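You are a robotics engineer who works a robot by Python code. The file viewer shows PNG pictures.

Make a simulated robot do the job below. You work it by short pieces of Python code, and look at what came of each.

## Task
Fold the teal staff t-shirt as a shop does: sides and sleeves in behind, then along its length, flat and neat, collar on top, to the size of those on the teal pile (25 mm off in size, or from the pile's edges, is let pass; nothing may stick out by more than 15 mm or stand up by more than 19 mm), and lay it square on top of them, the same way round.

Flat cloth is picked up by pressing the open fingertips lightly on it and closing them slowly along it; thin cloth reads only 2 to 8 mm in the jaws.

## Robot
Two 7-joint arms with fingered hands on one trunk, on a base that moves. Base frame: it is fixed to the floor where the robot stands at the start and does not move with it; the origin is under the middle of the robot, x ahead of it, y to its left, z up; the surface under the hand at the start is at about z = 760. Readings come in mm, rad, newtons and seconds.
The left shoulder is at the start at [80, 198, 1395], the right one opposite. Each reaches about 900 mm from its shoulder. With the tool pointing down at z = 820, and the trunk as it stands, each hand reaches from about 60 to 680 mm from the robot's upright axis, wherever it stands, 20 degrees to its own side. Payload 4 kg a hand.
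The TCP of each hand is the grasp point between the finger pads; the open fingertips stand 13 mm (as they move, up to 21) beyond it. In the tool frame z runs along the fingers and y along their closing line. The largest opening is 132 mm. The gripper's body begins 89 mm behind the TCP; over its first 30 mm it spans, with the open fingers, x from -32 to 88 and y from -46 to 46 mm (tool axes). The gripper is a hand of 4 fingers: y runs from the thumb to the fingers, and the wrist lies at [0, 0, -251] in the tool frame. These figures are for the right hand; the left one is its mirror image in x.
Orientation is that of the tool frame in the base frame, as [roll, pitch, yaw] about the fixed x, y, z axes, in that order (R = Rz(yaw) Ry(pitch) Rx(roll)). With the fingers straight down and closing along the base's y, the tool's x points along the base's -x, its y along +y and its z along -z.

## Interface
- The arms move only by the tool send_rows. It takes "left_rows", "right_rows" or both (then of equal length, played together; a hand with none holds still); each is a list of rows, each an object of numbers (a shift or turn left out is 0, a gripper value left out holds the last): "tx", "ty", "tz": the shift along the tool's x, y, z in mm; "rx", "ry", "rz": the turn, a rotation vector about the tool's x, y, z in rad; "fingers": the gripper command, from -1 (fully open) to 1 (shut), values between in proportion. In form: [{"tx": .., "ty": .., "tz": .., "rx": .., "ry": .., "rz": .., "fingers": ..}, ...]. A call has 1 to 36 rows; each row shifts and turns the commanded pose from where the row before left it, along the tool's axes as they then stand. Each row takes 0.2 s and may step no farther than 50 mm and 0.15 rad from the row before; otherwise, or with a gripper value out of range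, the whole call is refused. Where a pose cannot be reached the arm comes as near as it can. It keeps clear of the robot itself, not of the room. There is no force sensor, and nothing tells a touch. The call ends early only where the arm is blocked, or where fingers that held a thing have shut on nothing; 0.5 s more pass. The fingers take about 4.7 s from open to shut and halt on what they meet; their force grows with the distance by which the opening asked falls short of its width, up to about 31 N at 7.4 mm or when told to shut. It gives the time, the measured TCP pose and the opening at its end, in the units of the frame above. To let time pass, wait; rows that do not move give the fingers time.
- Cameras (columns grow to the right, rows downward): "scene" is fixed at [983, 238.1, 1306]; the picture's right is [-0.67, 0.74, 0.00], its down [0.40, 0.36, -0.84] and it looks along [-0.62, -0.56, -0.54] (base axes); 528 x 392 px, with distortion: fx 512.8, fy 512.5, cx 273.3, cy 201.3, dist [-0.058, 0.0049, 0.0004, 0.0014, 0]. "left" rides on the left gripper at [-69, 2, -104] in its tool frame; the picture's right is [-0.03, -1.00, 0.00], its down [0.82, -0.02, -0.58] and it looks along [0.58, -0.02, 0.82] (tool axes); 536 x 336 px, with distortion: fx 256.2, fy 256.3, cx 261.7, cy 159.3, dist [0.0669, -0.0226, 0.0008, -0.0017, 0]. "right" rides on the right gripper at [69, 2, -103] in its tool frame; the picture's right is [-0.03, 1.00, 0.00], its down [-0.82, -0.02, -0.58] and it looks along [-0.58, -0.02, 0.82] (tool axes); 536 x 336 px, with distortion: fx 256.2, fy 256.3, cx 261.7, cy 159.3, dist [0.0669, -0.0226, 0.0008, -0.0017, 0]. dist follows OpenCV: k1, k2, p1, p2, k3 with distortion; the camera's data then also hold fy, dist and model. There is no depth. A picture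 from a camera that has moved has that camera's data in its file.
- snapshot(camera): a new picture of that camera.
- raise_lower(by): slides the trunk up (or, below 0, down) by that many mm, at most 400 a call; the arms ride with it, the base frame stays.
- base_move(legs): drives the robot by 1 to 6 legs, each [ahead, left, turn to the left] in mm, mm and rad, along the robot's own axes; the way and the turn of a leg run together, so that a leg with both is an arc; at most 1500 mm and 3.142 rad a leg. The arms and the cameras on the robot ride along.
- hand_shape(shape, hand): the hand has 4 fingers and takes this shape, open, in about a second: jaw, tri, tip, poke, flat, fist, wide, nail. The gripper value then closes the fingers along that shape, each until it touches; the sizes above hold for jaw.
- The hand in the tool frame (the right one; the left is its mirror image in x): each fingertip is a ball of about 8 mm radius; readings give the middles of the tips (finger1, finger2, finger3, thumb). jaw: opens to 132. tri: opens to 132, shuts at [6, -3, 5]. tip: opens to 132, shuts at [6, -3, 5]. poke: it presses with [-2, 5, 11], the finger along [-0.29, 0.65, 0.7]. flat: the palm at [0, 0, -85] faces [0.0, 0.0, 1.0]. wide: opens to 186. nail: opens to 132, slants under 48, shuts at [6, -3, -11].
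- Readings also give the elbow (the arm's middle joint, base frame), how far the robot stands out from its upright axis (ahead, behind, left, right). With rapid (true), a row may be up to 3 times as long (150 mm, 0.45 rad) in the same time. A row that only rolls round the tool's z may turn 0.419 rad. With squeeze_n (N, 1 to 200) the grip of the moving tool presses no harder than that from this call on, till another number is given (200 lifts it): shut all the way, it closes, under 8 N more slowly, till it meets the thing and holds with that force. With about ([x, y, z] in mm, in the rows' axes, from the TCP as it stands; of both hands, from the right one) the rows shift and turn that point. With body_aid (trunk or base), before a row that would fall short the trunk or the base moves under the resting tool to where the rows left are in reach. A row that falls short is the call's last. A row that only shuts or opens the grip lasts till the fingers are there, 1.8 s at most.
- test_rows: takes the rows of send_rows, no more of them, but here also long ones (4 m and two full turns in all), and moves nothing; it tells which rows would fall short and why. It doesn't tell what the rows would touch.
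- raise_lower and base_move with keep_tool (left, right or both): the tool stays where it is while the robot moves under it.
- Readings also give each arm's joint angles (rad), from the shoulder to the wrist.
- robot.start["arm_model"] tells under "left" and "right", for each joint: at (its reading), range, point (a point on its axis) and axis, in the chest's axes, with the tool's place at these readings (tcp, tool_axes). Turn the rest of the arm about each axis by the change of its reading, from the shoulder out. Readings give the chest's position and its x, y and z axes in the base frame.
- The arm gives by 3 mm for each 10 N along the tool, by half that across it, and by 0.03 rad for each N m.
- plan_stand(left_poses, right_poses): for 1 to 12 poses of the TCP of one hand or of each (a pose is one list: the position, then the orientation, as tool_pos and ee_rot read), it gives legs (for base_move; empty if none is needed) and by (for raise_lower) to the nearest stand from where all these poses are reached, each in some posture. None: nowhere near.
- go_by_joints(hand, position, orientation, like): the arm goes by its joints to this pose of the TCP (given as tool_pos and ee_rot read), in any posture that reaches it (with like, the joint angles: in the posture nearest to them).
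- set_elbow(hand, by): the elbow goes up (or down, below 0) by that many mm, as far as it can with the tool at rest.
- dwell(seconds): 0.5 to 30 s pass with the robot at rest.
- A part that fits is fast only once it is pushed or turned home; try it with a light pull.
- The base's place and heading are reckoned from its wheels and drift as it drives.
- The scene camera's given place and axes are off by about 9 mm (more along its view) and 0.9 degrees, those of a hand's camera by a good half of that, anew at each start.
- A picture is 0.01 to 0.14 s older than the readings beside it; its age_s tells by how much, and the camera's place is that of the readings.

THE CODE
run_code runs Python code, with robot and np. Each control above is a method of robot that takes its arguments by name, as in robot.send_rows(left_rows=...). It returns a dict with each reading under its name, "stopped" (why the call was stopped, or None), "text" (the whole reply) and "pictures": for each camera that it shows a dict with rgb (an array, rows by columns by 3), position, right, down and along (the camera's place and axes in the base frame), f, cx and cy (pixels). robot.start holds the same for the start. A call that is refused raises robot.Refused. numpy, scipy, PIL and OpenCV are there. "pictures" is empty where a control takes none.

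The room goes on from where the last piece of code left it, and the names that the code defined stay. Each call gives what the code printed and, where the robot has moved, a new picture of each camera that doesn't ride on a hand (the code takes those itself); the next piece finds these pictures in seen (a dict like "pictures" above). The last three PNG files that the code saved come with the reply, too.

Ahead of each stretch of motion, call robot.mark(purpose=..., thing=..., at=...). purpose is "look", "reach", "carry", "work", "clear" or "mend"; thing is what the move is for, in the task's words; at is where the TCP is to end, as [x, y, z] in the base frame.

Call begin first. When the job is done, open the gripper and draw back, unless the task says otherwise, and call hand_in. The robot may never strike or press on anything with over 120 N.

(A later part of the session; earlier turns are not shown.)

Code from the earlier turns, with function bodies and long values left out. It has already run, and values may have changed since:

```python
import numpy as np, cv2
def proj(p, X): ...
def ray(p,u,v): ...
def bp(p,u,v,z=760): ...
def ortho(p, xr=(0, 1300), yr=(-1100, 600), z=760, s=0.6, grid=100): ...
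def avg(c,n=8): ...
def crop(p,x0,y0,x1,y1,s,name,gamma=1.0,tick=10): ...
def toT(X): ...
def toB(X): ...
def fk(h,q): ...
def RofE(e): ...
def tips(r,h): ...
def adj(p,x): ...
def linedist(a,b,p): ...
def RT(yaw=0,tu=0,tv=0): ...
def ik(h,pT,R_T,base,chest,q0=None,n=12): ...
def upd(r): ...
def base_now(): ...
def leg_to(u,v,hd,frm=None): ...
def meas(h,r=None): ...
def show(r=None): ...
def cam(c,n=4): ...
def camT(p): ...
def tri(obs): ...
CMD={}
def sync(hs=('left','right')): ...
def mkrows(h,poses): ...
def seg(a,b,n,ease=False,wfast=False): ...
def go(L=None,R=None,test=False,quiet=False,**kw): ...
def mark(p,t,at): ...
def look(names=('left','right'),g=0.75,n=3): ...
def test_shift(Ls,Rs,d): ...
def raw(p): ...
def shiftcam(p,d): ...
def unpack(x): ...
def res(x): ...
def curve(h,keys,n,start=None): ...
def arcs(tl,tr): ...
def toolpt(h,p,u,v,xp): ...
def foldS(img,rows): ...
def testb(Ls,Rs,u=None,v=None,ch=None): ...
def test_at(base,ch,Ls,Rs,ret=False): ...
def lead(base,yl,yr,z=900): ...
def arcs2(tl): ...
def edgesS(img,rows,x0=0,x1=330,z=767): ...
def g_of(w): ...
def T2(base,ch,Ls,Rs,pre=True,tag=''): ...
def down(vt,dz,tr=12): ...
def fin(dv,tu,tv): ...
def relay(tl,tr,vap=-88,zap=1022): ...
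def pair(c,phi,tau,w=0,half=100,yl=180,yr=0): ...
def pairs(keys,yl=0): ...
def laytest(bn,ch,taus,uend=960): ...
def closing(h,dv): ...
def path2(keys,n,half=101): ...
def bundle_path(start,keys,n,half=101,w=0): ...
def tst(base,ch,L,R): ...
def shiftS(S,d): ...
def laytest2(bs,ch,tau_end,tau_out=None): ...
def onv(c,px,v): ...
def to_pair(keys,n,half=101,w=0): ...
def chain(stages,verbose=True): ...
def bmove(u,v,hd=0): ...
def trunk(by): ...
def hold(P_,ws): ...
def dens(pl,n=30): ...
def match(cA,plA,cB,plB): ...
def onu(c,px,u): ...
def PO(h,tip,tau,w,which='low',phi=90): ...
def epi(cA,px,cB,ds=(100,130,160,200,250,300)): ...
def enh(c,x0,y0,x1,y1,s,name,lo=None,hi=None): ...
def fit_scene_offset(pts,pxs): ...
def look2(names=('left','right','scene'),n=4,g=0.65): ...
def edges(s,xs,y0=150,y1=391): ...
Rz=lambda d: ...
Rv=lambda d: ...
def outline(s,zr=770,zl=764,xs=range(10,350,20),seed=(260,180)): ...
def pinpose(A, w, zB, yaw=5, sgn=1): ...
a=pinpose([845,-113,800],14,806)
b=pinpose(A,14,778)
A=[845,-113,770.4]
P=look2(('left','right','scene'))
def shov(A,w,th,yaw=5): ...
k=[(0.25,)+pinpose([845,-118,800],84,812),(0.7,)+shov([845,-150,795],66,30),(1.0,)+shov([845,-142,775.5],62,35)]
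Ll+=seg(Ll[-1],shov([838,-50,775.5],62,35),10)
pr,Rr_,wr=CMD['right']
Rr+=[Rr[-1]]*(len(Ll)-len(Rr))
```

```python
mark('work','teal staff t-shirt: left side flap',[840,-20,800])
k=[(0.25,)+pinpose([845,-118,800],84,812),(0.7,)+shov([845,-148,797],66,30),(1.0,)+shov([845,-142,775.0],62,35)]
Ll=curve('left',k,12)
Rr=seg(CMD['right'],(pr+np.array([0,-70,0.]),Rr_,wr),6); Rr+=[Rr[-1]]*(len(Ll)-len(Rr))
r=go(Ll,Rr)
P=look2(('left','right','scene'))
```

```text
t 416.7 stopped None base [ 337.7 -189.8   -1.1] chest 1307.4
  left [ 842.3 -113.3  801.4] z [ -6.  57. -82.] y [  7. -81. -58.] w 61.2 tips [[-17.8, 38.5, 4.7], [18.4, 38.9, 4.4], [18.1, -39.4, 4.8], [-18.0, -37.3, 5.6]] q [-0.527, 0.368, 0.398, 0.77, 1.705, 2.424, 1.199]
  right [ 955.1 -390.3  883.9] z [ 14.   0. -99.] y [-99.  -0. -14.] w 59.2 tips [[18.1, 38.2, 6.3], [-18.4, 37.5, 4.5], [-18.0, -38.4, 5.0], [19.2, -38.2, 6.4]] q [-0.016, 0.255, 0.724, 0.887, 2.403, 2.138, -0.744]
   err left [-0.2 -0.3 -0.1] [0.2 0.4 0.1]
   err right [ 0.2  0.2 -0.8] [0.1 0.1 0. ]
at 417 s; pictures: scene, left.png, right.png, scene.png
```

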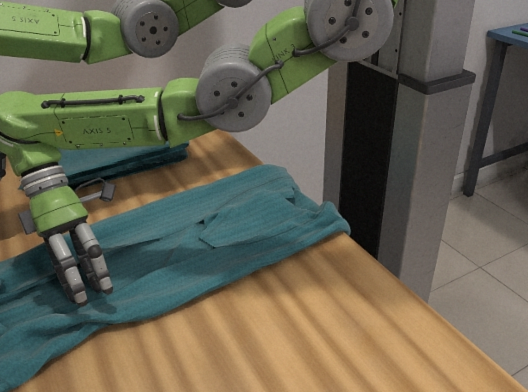

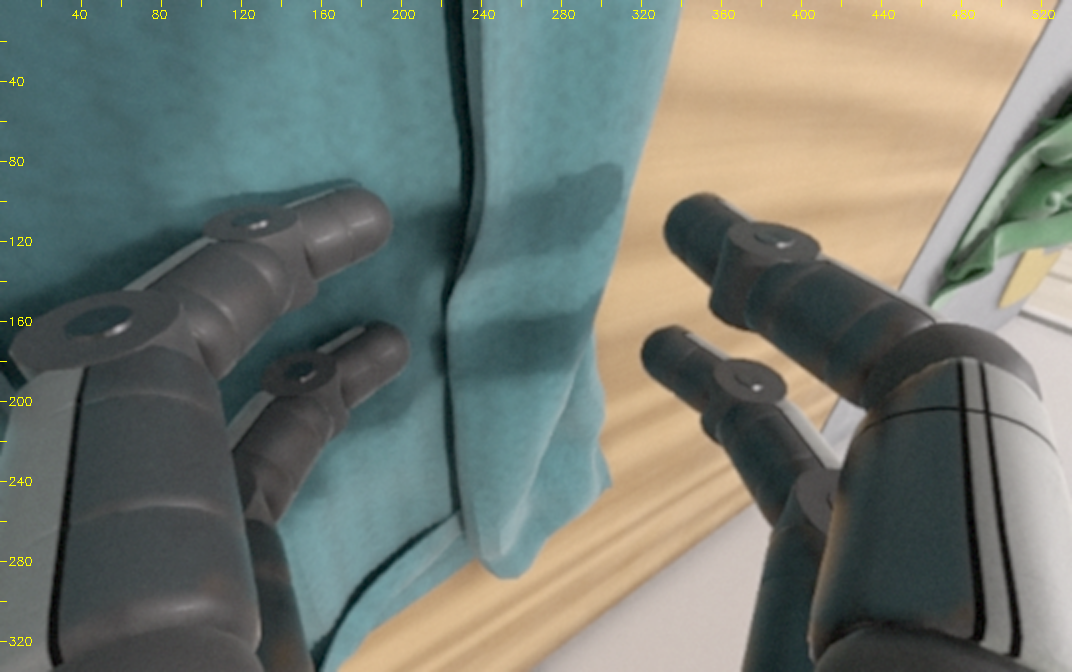

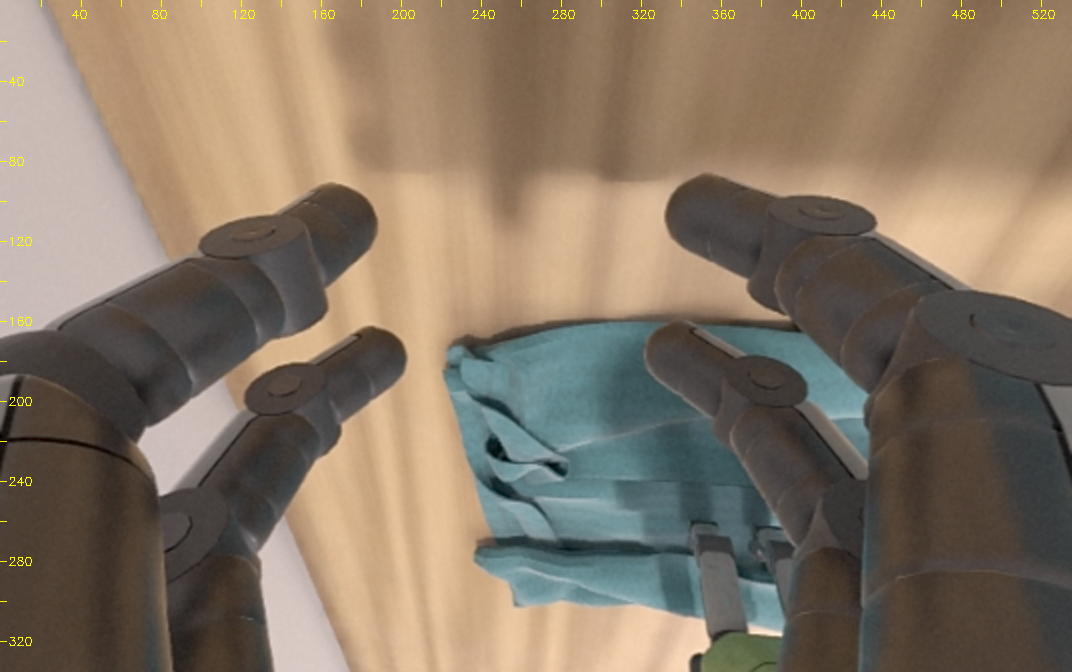

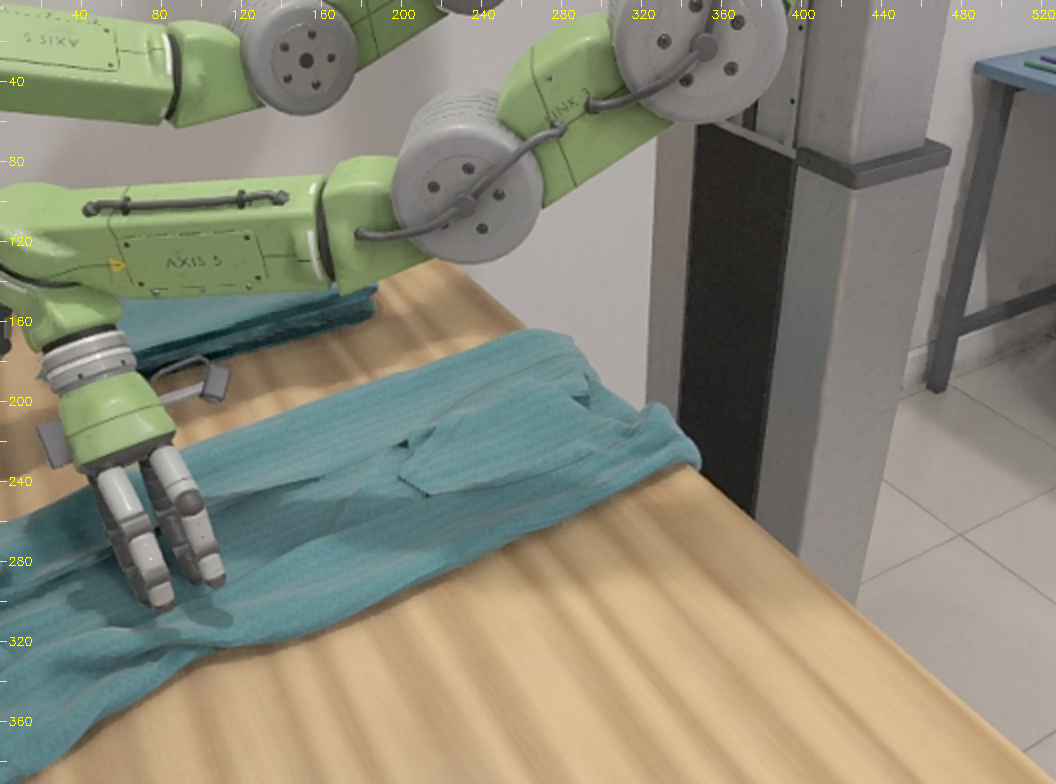

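```python
l=P['left']; s=P['scene']
enh(l,150,0,350,300,4,'a.png')
for px in [(230,0),(236,50),(240,90),(232,130),(223,150),(223,200),(228,250),(222,0),(228,60),(230,100)]:
    print('L',px,[np.round(bp(l,*px,z=z)) for z in (764,770,776,782)])
enh(s,0,250,200,391,5,'c.png')
```

```text
L (230, 0) [array([ 784., -114.,  764.]), array([ 783., -117.,  770.]), array([ 783., -121.,  776.]), array([ 783., -124.,  782.])]
L (236, 50) [array([ 804., -110.,  764.]), array([ 803., -114.,  770.]), array([ 802., -117.,  776.]), array([ 801., -121.,  782.])]
L (240, 90) [array([ 825., -107.,  764.]), array([ 822., -111.,  770.]), array([ 820., -114.,  776.]), array([ 818., -118.,  782.])]
L (232, 130) [array([ 848., -111.,  764.]), array([ 845., -115.,  770.]), array([ 841., -118.,  776.]), array([ 838., -122.,  782.])]
L (223, 150) [array([ 860., -117.,  764.]), array([ 856., -120.,  770.]), array([ 852., -124.,  776.]), array([ 848., -127.,  782.])]
L (223, 200) [array([ 900., -117.,  764.]), array([ 894., -120.,  770.]), array([ 888., -123.,  776.]), array([ 882., -126.,  782.])]
L (228, 250) [array([ 956., -111.,  764.]), array([ 947., -115.,  770.]), array([ 938., -118.,  776.]), array([ 929., -122.,  782.])]
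L (222, 0) [array([ 784., -118.,  764.]), array([ 784., -121.,  770.]), array([ 784., -124.,  776.]), array([ 783., -128.,  782.])]
L (228, 60) [array([ 809., -115.,  764.]), array([ 807., -118.,  770.]), array([ 806., -121.,  776.]), array([ 804., -125.,  782.])]
L (230, 100) [array([ 829., -113.,  764.]), array([ 827., -117.,  770.]), array([ 825., -120.,  776.]), array([ 822., -123.,  782.])]
at 417 s; pictures: a.png, c.png
```

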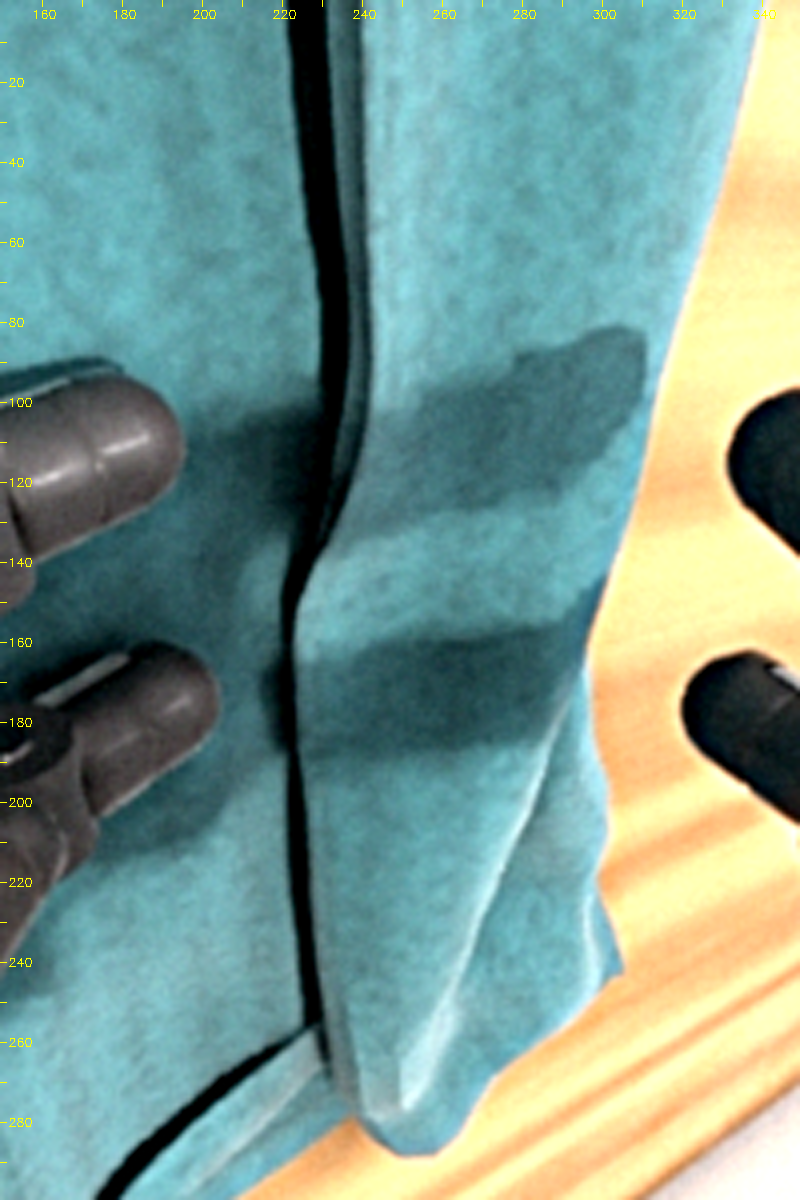

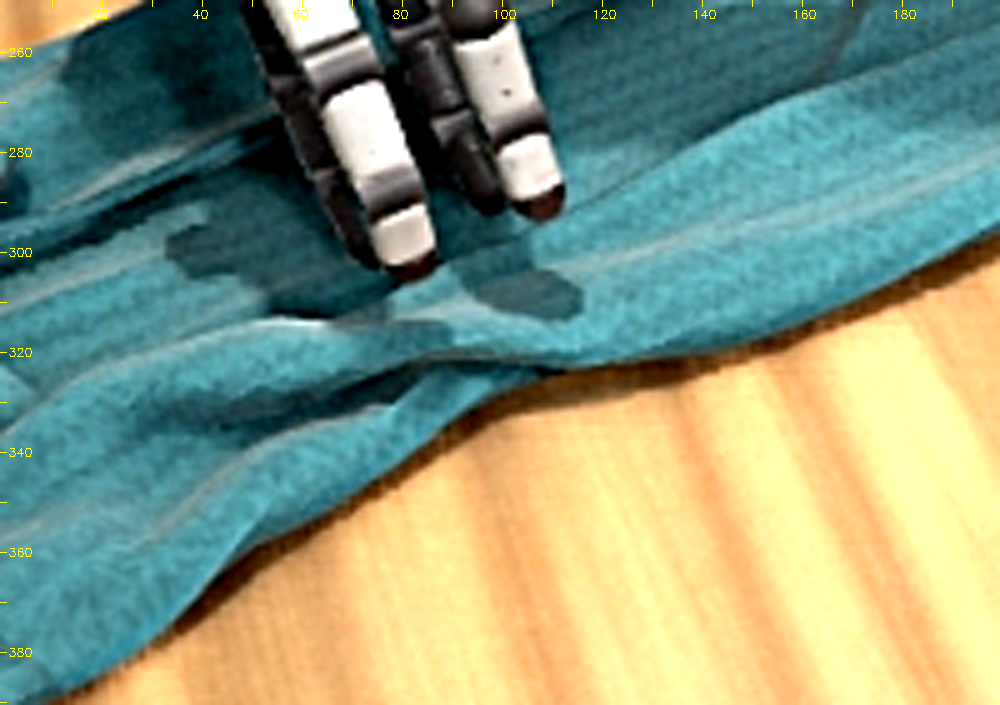

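```python
c=P['right']
enh(c,220,240,420,330,5,'b.png')
for px in [(250,273),(280,274),(300,274),(330,274),(345,275)]:
    print('R',px,[np.round(bp(c,*px,z=z)) for z in (764,770,776,782)])
for px in [(10,328),(30,318),(55,313),(75,311),(100,298),(120,287),(145,273),(170,265)]:
    print('S',px,[np.round(bp(s,*px,z=z)) for z in (764,770,776,782)])
```

```text
R (250, 273) [array([997., -80., 764.]), array([995., -90., 770.]), array([ 994., -101.,  776.]), array([ 992., -111.,  782.])]
R (280, 274) [array([951., -87., 764.]), array([951., -97., 770.]), array([ 950., -107.,  776.]), array([ 950., -118.,  782.])]
R (300, 274) [array([921., -94., 764.]), array([ 922., -104.,  770.]), array([ 923., -114.,  776.]), array([ 923., -124.,  782.])]
R (330, 274) [array([ 880., -103.,  764.]), array([ 881., -113.,  770.]), array([ 883., -123.,  776.]), array([ 885., -132.,  782.])]
R (345, 275) [array([ 860., -106.,  764.]), array([ 862., -115.,  770.]), array([ 864., -125.,  776.]), array([ 866., -135.,  782.])]
S (10, 328) [array([ 954., -129.,  764.]), array([ 953., -122.,  770.]), array([ 952., -115.,  776.]), array([ 951., -108.,  782.])]
S (30, 318) [array([ 926., -135.,  764.]), array([ 925., -128.,  770.]), array([ 924., -121.,  776.]), array([ 924., -114.,  782.])]
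S (55, 313) [array([ 892., -128.,  764.]), array([ 892., -121.,  770.]), array([ 891., -114.,  776.]), array([ 891., -107.,  782.])]
S (75, 311) [array([ 865., -117.,  764.]), array([ 865., -110.,  770.]), array([ 865., -104.,  776.]), array([865., -97., 782.])]
S (100, 298) [array([ 826., -126.,  764.]), array([ 827., -119.,  770.]), array([ 827., -112.,  776.]), array([ 828., -106.,  782.])]
S (120, 287) [array([ 793., -135.,  764.]), array([ 794., -128.,  770.]), array([ 795., -121.,  776.]), array([ 796., -114.,  782.])]
S (145, 273) [array([ 750., -147.,  764.]), array([ 751., -140.,  770.]), array([ 752., -133.,  776.]), array([ 754., -126.,  782.])]
S (170, 265) [array([ 708., -146.,  764.]), array([ 710., -139.,  770.]), array([ 712., -132.,  776.]), array([ 714., -124.,  782.])]
at 417 s; pictures: b.png
```

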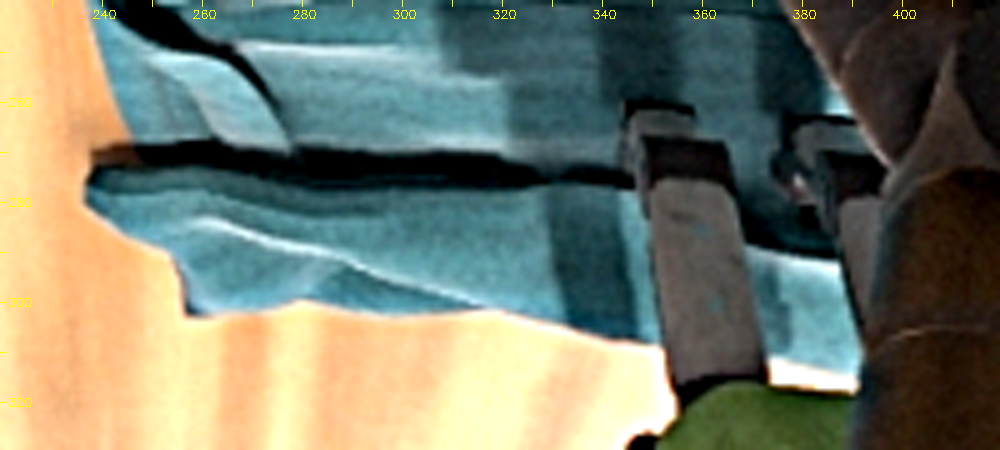

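```python
Ll=[shov([845,-138,773.6],62,35)]
Ll+=seg(Ll[-1],shov([842,-100,773.6],62,35),6)
r=go(Ll,None)
P=look2(('left','scene'))
```

```text
t 418.4 stopped None base [ 337.7 -189.8   -1.1] chest 1307.3
  left [839.4 -71.  799.8] z [ -6.  57. -82.] y [  7. -81. -58.] w 61.2 tips [[-17.8, 38.5, 4.7], [18.4, 38.9, 4.4], [18.1, -39.4, 4.8], [-18.0, -37.3, 5.6]] q [-0.456, 0.246, 0.469, 0.859, 1.681, 2.419, 1.117]
  right [ 955.1 -390.   883.9] z [ 14.   0. -99.] y [-99.  -0. -14.] w 59.2 tips [[18.1, 38.2, 6.3], [-18.4, 37.5, 4.5], [-18.0, -38.4, 5.0], [19.2, -38.2, 6.4]] q [-0.016, 0.255, 0.724, 0.885, 2.403, 2.138, -0.744]
   err left [-0.1  0.  -0.3] [0.2 0.4 0.1]
   err right [ 0.2  0.5 -0.8] [-0.   0.1 -0. ]
at 419 s; pictures: scene, left.png, scene.png
```

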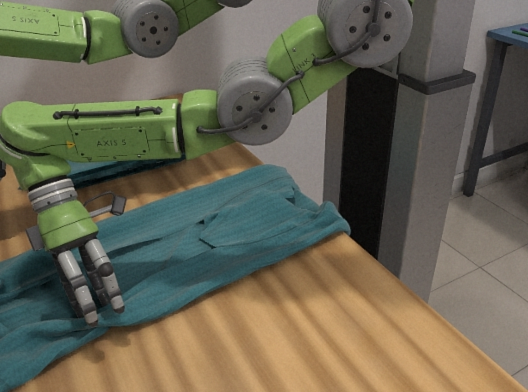

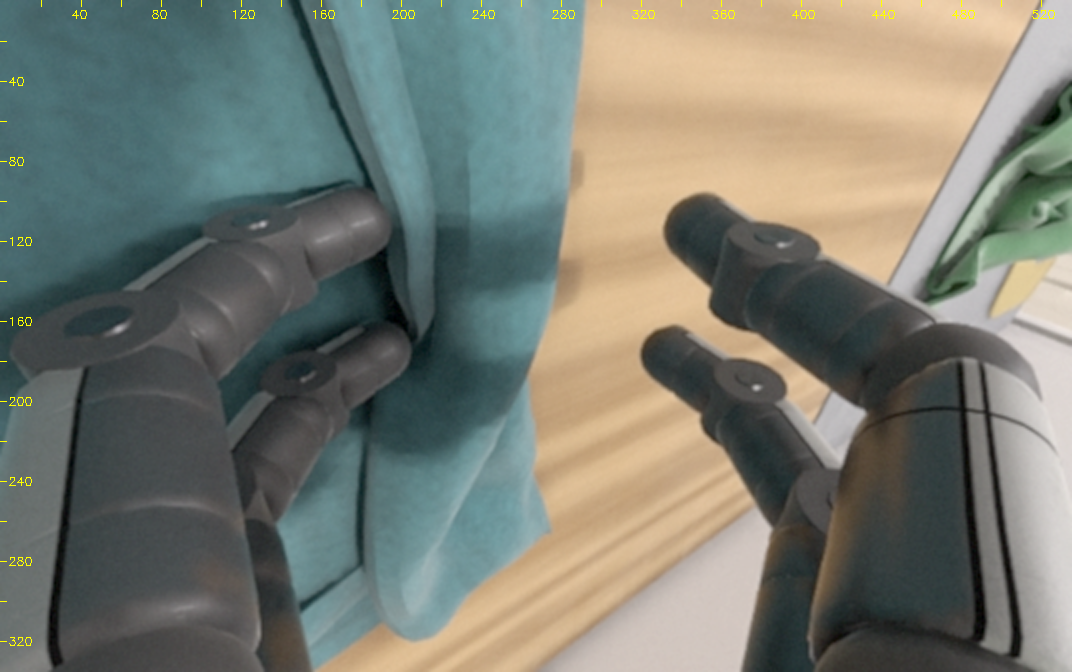

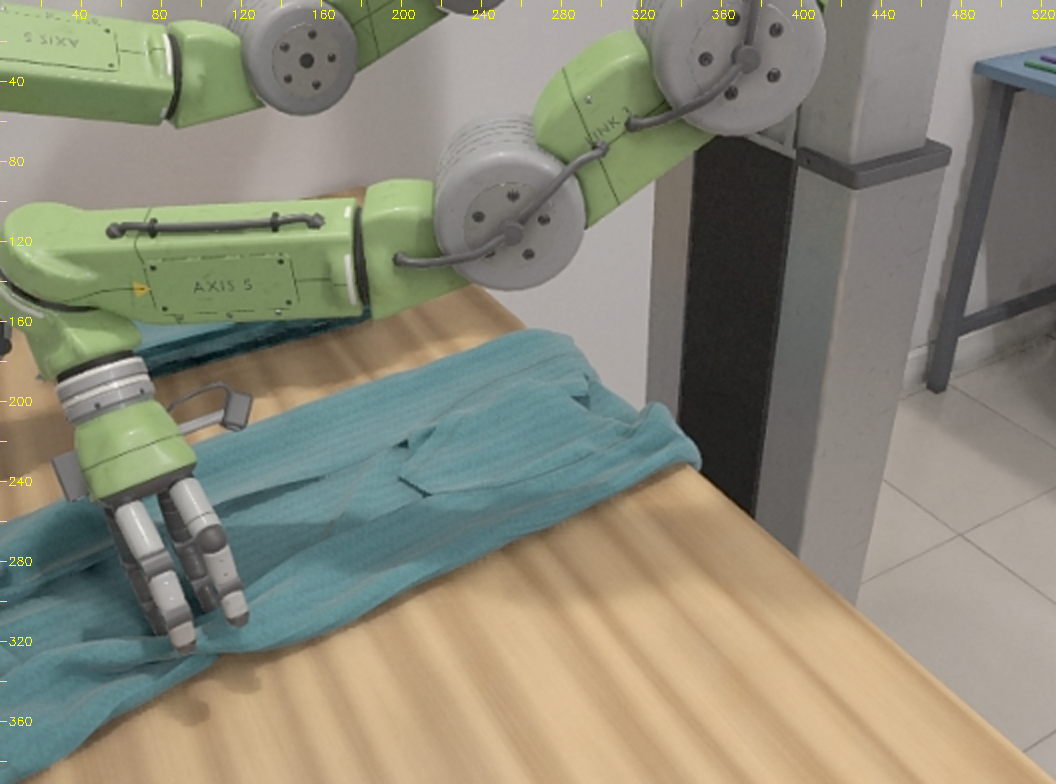

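```python
P=look2(('left','scene'),n=8)
l=P['left']; s=P['scene']
enh(l,120,0,310,230,5,'a.png')
enh(s,0,250,200,391,5,'c.png')
```

```text
at 419 s; pictures: scene.png, a.png, c.png
```

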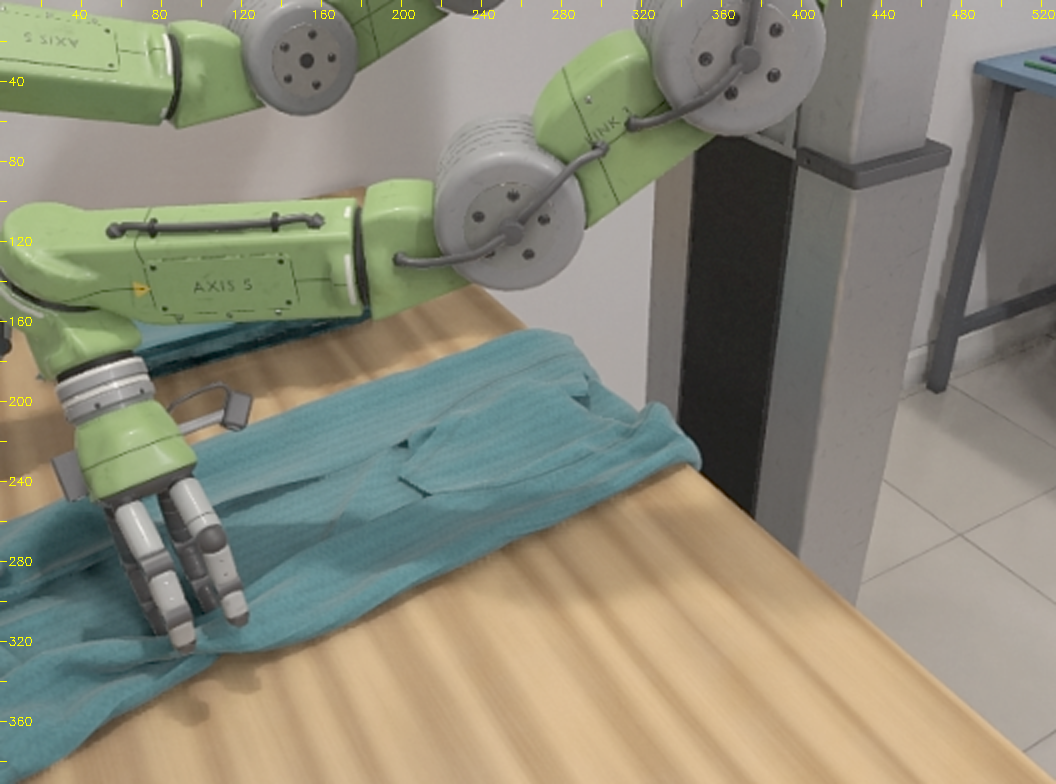

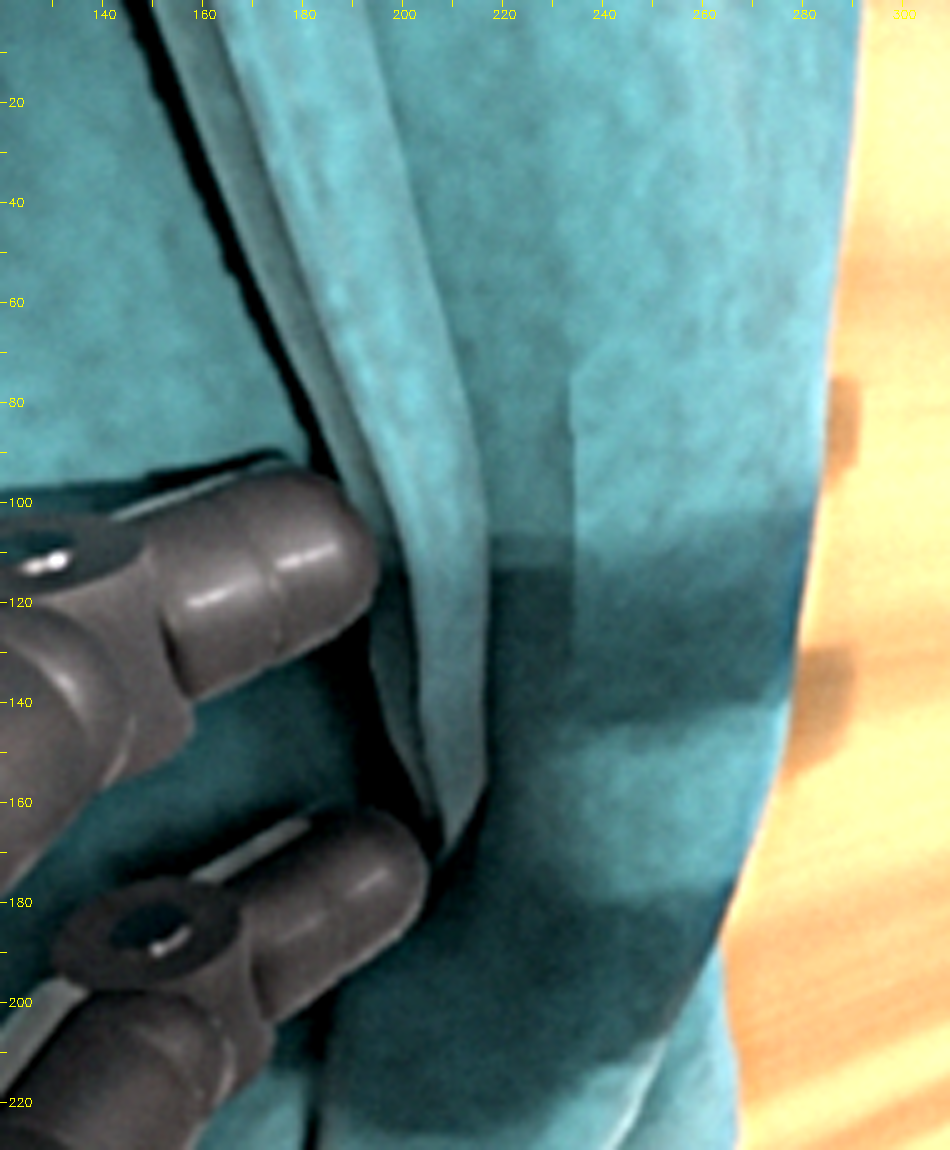

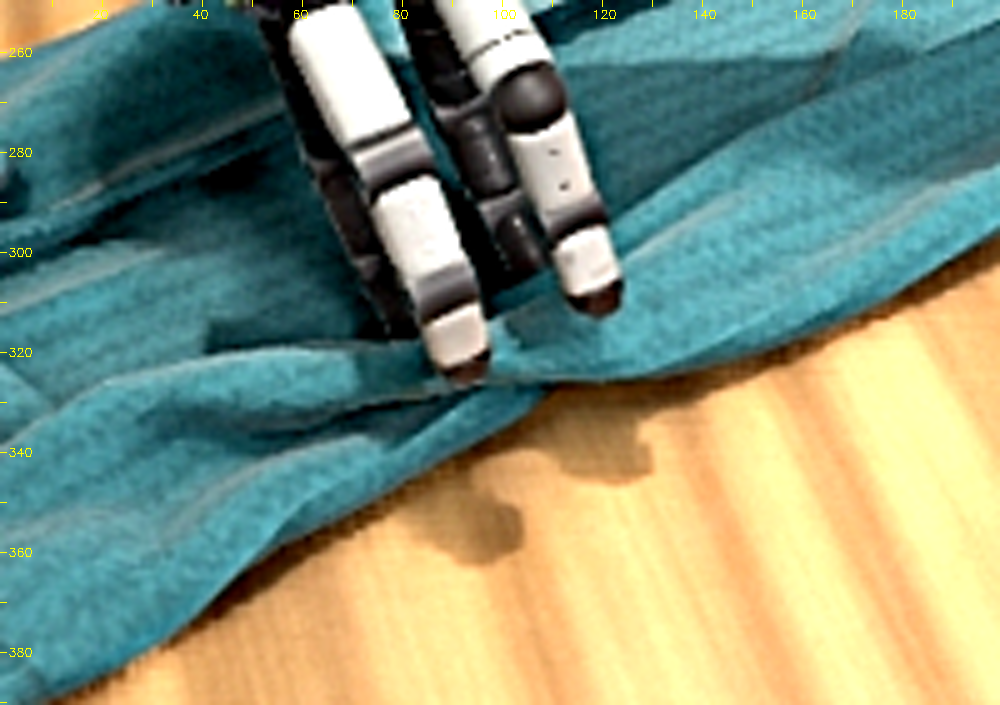

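```python
a=shov([842,-98,775.5],30,27); b=shov([842,-95,775.5],0,25)
Ll=seg(CMD['left'],a,7)+seg(a,b,7)+[b]*2
r=go(Ll,None)
P=look2(('left','scene'))
enh(P['left'],160,0,360,230,5,'a.png')
```

```text
t 422.0 stopped None base [ 337.7 -189.8   -1.1] chest 1307.4
  left [841.4 -89.8 783.9] z [ -4.  43. -90.] y [  8. -90. -43.] w 11.6 tips [[-18.2, 3.2, 0.7], [18.2, 7.0, 1.8], [17.7, -6.9, 2.3], [-18.4, -9.0, 2.8]] q [-0.424, 0.218, 0.435, 0.972, 1.89, 2.327, 1.176]
  right [ 955.1 -390.   884. ] z [ 14.   0. -99.] y [-99.  -0. -14.] w 59.2 tips [[18.1, 38.2, 6.3], [-18.4, 37.5, 4.5], [-18.0, -38.4, 5.0], [19.2, -38.2, 6.4]] q [-0.016, 0.255, 0.724, 0.885, 2.403, 2.138, -0.744]
   err left [-0.2  0.1  0.5] [0.3 0.1 0.1]
   err right [ 0.2  0.5 -0.7] [-0.   0.1 -0. ]
at 424 s; pictures: scene, left.png, scene.png, a.png
```

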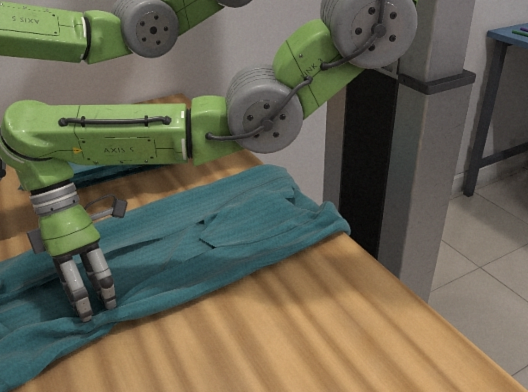

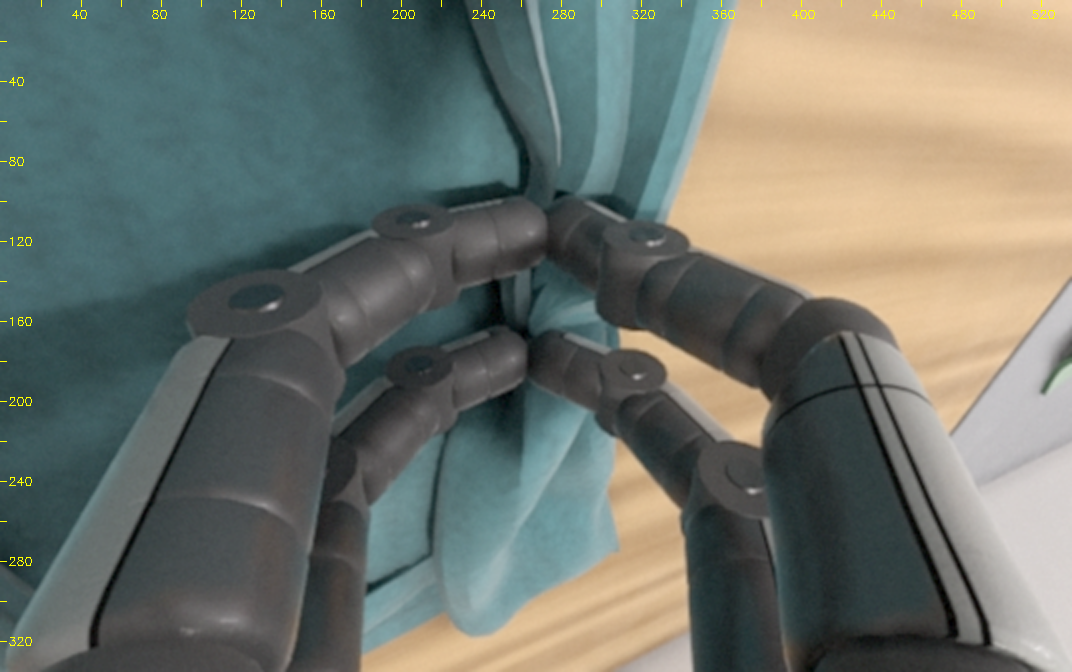

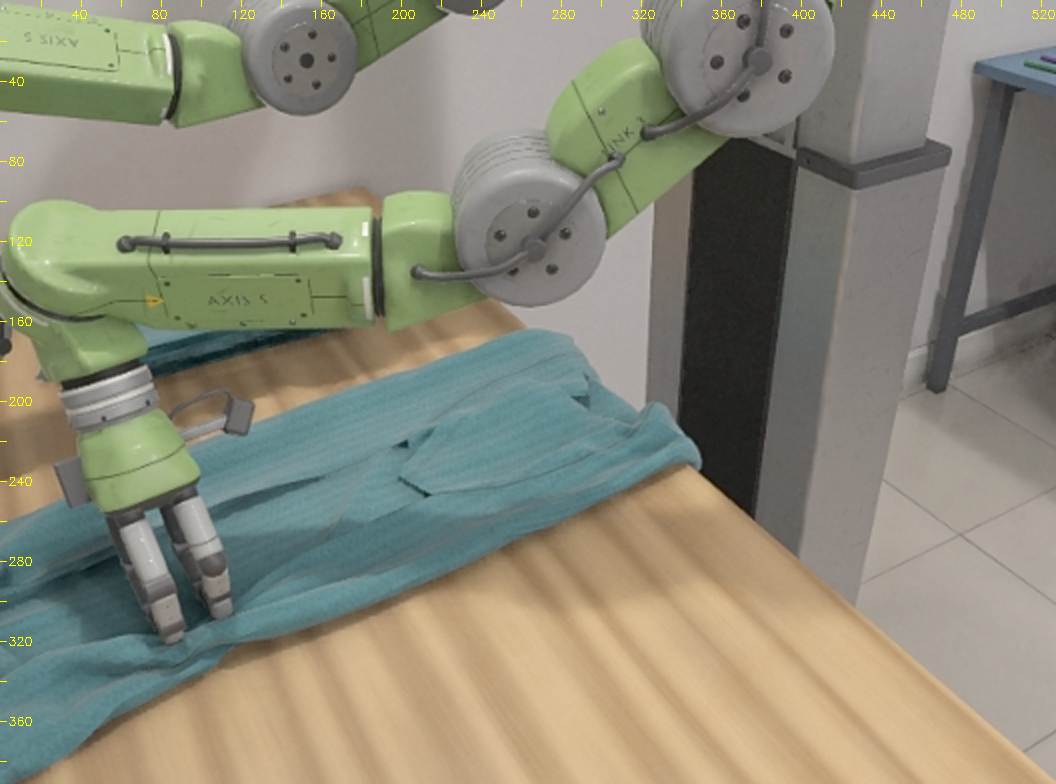

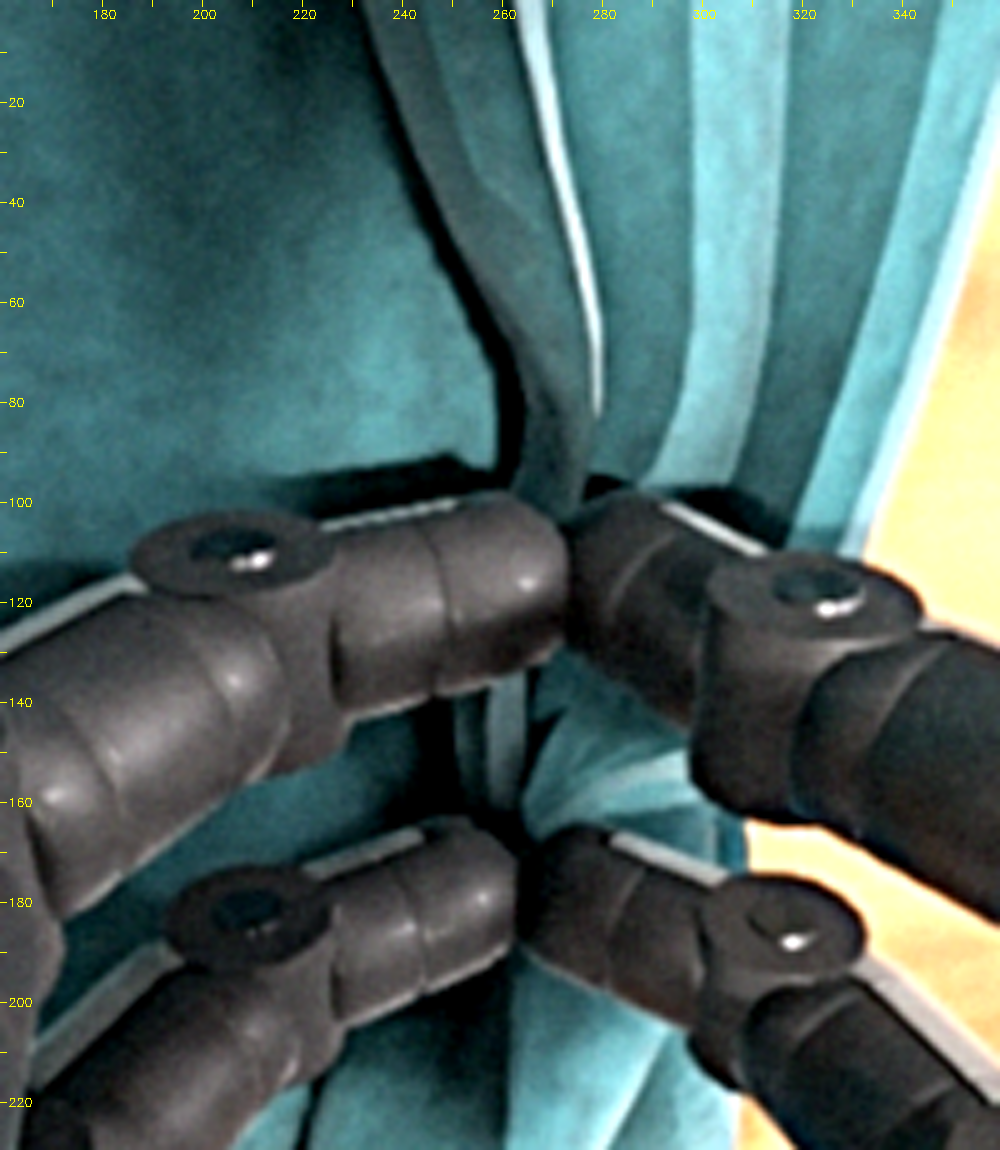

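```python
p,R,w=CMD['left']
Ll=seg(CMD['left'],(p+np.array([0,-25,22.]),R,0),4)
r=go(Ll,None)
P=look2(('left','scene'))
```

```text
t 428.4 stopped None base [ 337.7 -189.8   -1.1] chest 1307.4
  left [ 841.2 -115.2  805.9] z [ -4.  43. -90.] y [  8. -90. -43.] w 10.9 tips [[-18.2, 3.2, 0.7], [18.0, 5.2, 2.2], [17.6, -4.3, 0.9], [-18.4, -9.0, 2.8]] q [-0.471, 0.237, 0.483, 0.942, 1.826, 2.426, 1.136]
  right [ 955.1 -390.2  883.9] z [ 14.   0. -99.] y [-99.  -0. -14.] w 59.2 tips [[18.1, 38.2, 6.3], [-18.4, 37.5, 4.5], [-18.0, -38.4, 5.0], [19.2, -38.2, 6.4]] q [-0.016, 0.255, 0.724, 0.885, 2.403, 2.138, -0.744]
   err left [-0.4 -0.3  0.5] [0.4 0.2 0.1]
   err right [ 0.1  0.3 -0.8] [0.1 0.1 0. ]
at 429 s; pictures: scene, left.png, scene.png
```

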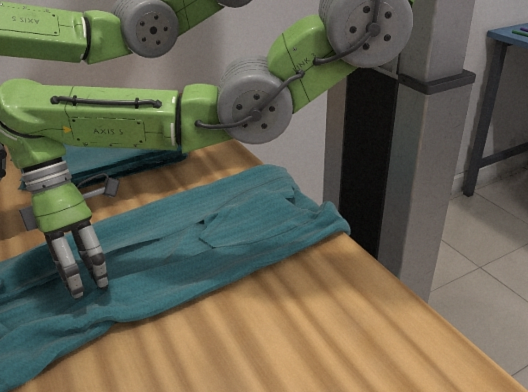

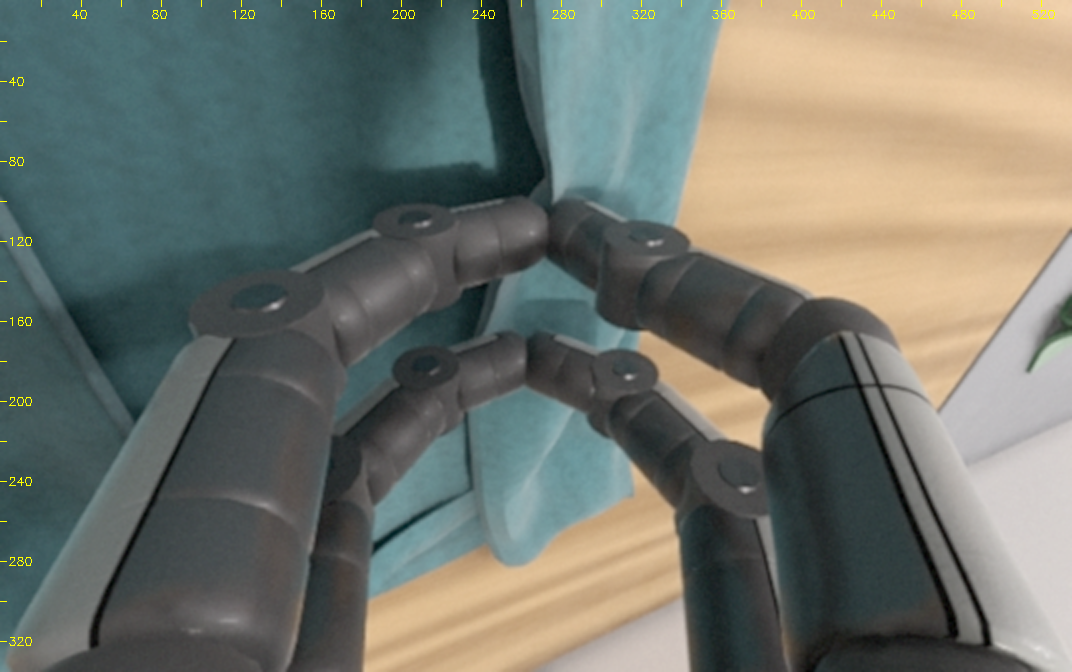

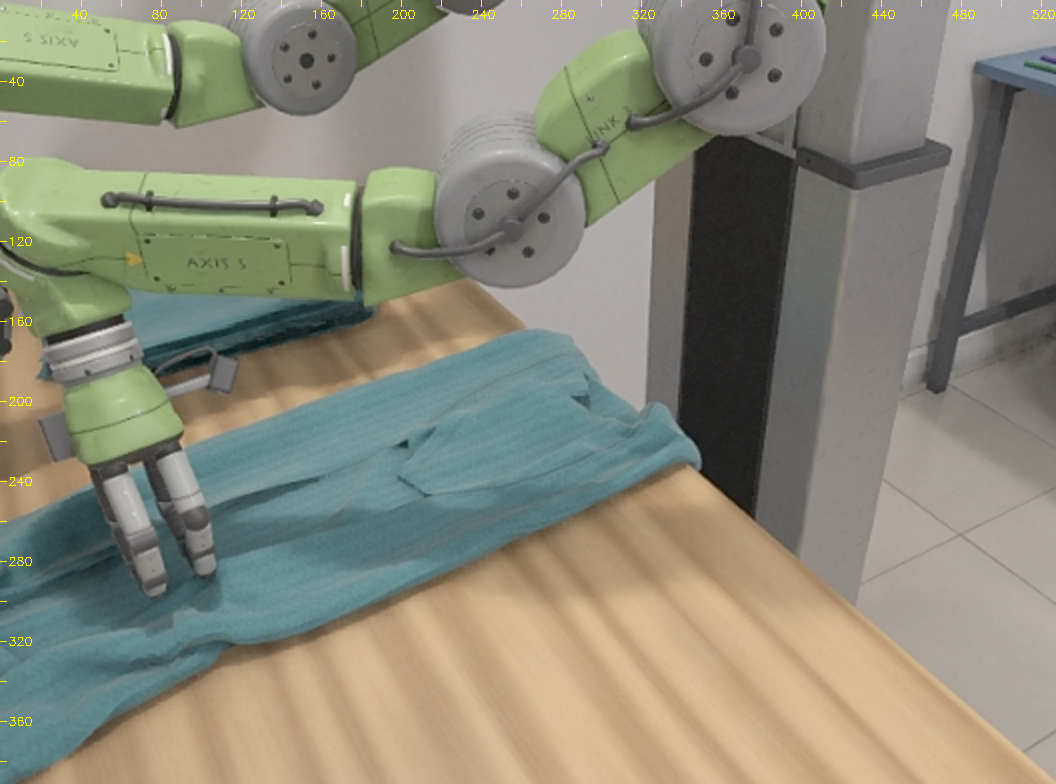

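```python
p,R,w=CMD['left']
R2=shov([0,0,0],0,10)[1]
Ll=seg(CMD['left'],(np.array([832,-115,858.]),R2,0),6)
r=go(Ll,None)
P=look2(('left','right','scene'))
```

```text
t 430.2 stopped None base [ 337.7 -189.8   -1.1] chest 1307.4
  left [ 831.2 -114.5  858.5] z [ -2.  17. -98.] y [  8. -98. -17.] w 10.5 tips [[-18.2, 3.2, 0.7], [18.0, 5.2, 2.2], [17.6, -4.3, 0.9], [-18.4, -9.0, 2.8]] q [-0.36, 0.019, 0.735, 1.15, 1.897, 2.615, 0.894]
  right [ 954.9 -389.9  884.1] z [ 14.   0. -99.] y [-99.  -0. -14.] w 59.2 tips [[18.1, 38.2, 6.3], [-18.4, 37.5, 4.5], [-18.0, -38.4, 5.0], [19.2, -38.2, 6.4]] q [-0.016, 0.255, 0.724, 0.885, 2.403, 2.138, -0.744]
   err left [-0.8  0.5  0.5] [-0.   0.4 -0.2]
   err right [ 0.   0.7 -0.6] [-0.   0.1 -0. ]
at 431 s; pictures: scene, left.png, right.png, scene.png
```

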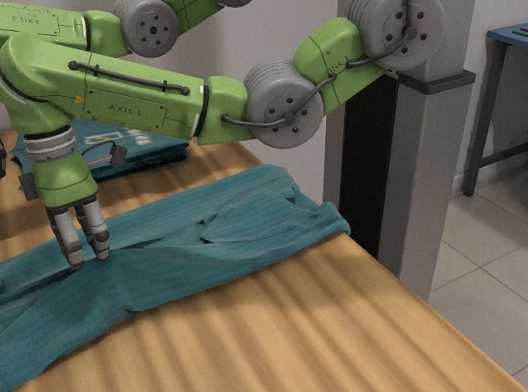

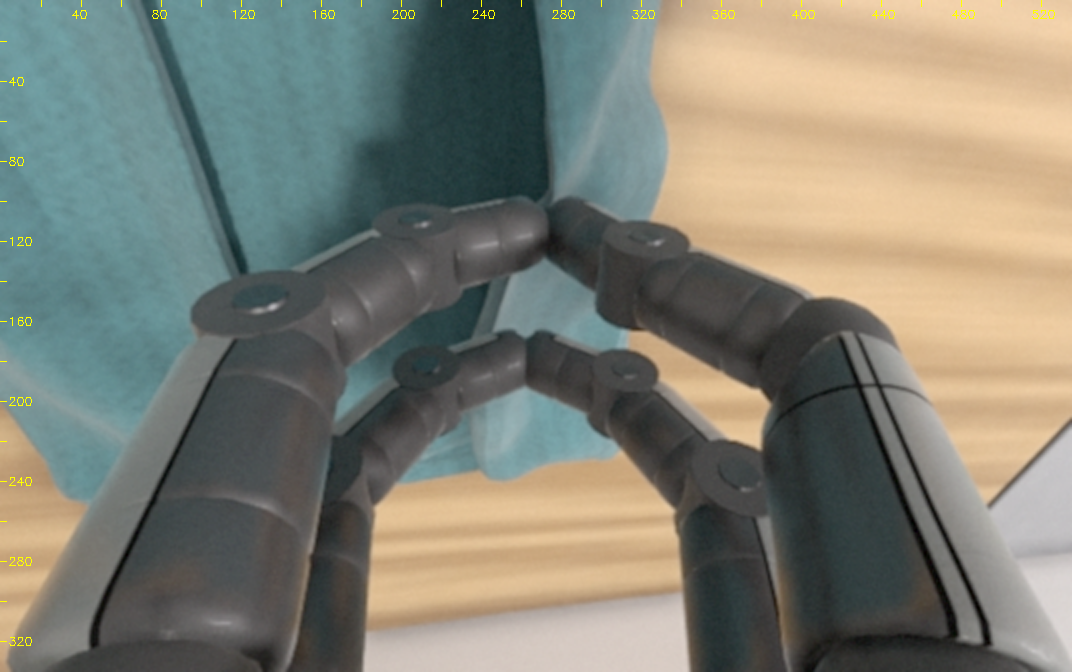

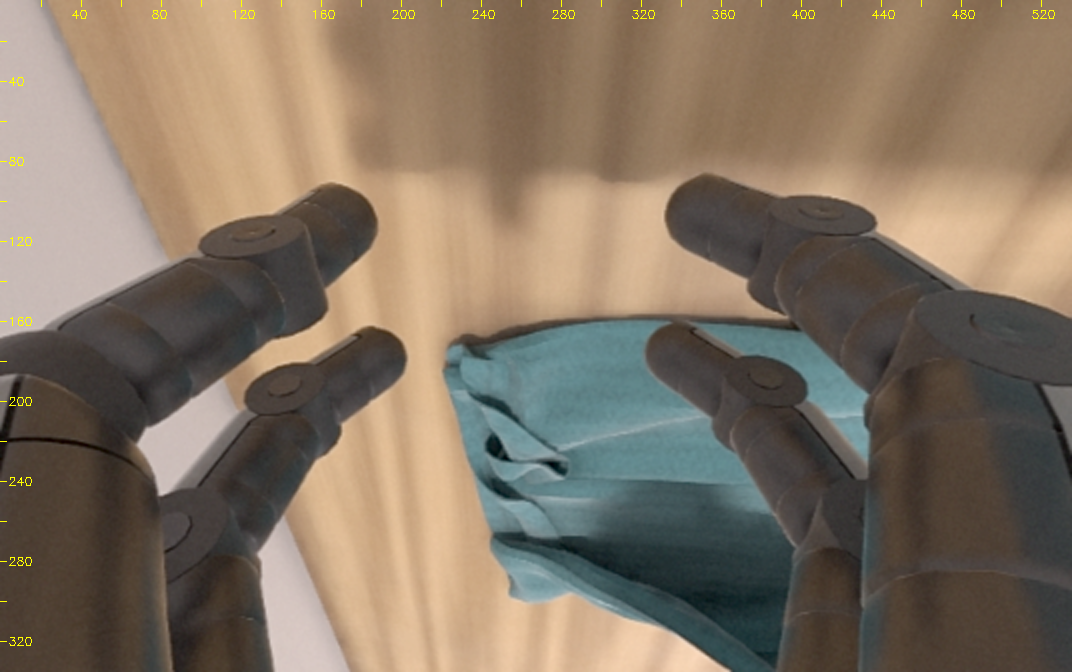

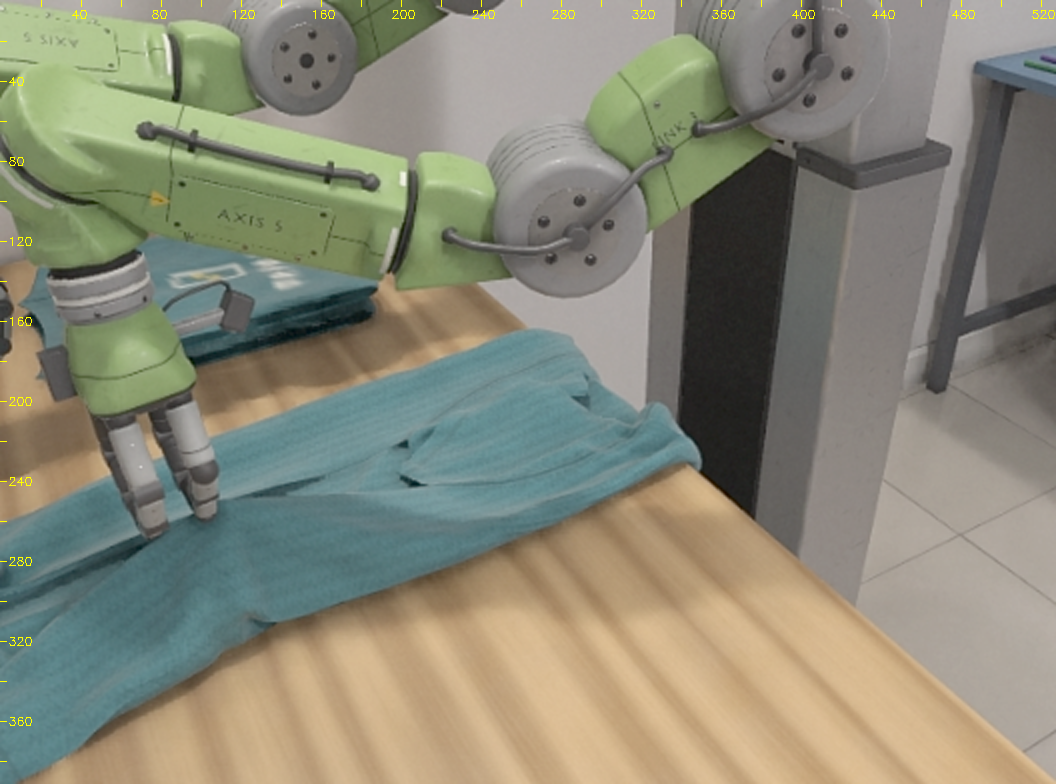

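```python
s=P['scene']; l=P['left']
outline(s)
for px in [(328,0),(326,50),(334,75),(325,108),(308,226)]:
    print('L',px,[np.round(bp(l,*px,z=z)) for z in (764,775,790)])
enh(s,0,200,280,391,4,'c.png')
```

```text
10 259.5 388.5 right [ 935. -283.] left [967. -20.]
30 249.5 378.5 right [ 902. -295.] left [942. -24.]
50 240.5 362.5 right [ 867. -303.] left [915. -38.]
70 266.5 350.5 right [ 851. -215.] left [887. -46.]
90 244.5 338.5 right [ 809. -257.] left [858. -54.]
110 217.5 324.5 right [ 759. -320.] left [827. -66.]
130 210.5 314.5 right [ 720. -323.] left [797. -71.]
150 203.5 307.5 right [ 681. -327.] left [767. -70.]
170 195.5 300.5 right [ 638. -335.] left [737. -69.]
190 189.5 294.5 right [ 596. -335.] left [706. -66.]
210 183.5 286.5 right [ 553. -336.] left [673. -67.]
230 176.5 279.5 right [ 507. -341.] left [640. -66.]
250 168.5 270.5 right [ 457. -349.] left [603. -69.]
270 164.5 263.5 right [ 412. -343.] left [568. -68.]
290 175.5 254.5 right [ 400. -282.] left [528. -72.]
310 198.5 244.5 right [ 412. -189.] left [485. -78.]
330 201.5 233.5 right [ 385. -162.] left [438. -86.]
L (328, 0) [array([771., -61., 764.]), array([771., -66., 775.]), array([771., -72., 790.])]
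L (326, 50) [array([802., -54., 764.]), array([800., -59., 775.]), array([797., -66., 790.])]
L (334, 75) [array([820., -43., 764.]), array([817., -48., 775.]), array([813., -56., 790.])]
L (325, 108) [array([848., -43., 764.]), array([843., -48., 775.]), array([837., -56., 790.])]
L (308, 226) [array([1000.,  -26.,  764.]), array([987., -32., 775.]), array([969., -41., 790.])]
at 431 s; pictures: c.png
```

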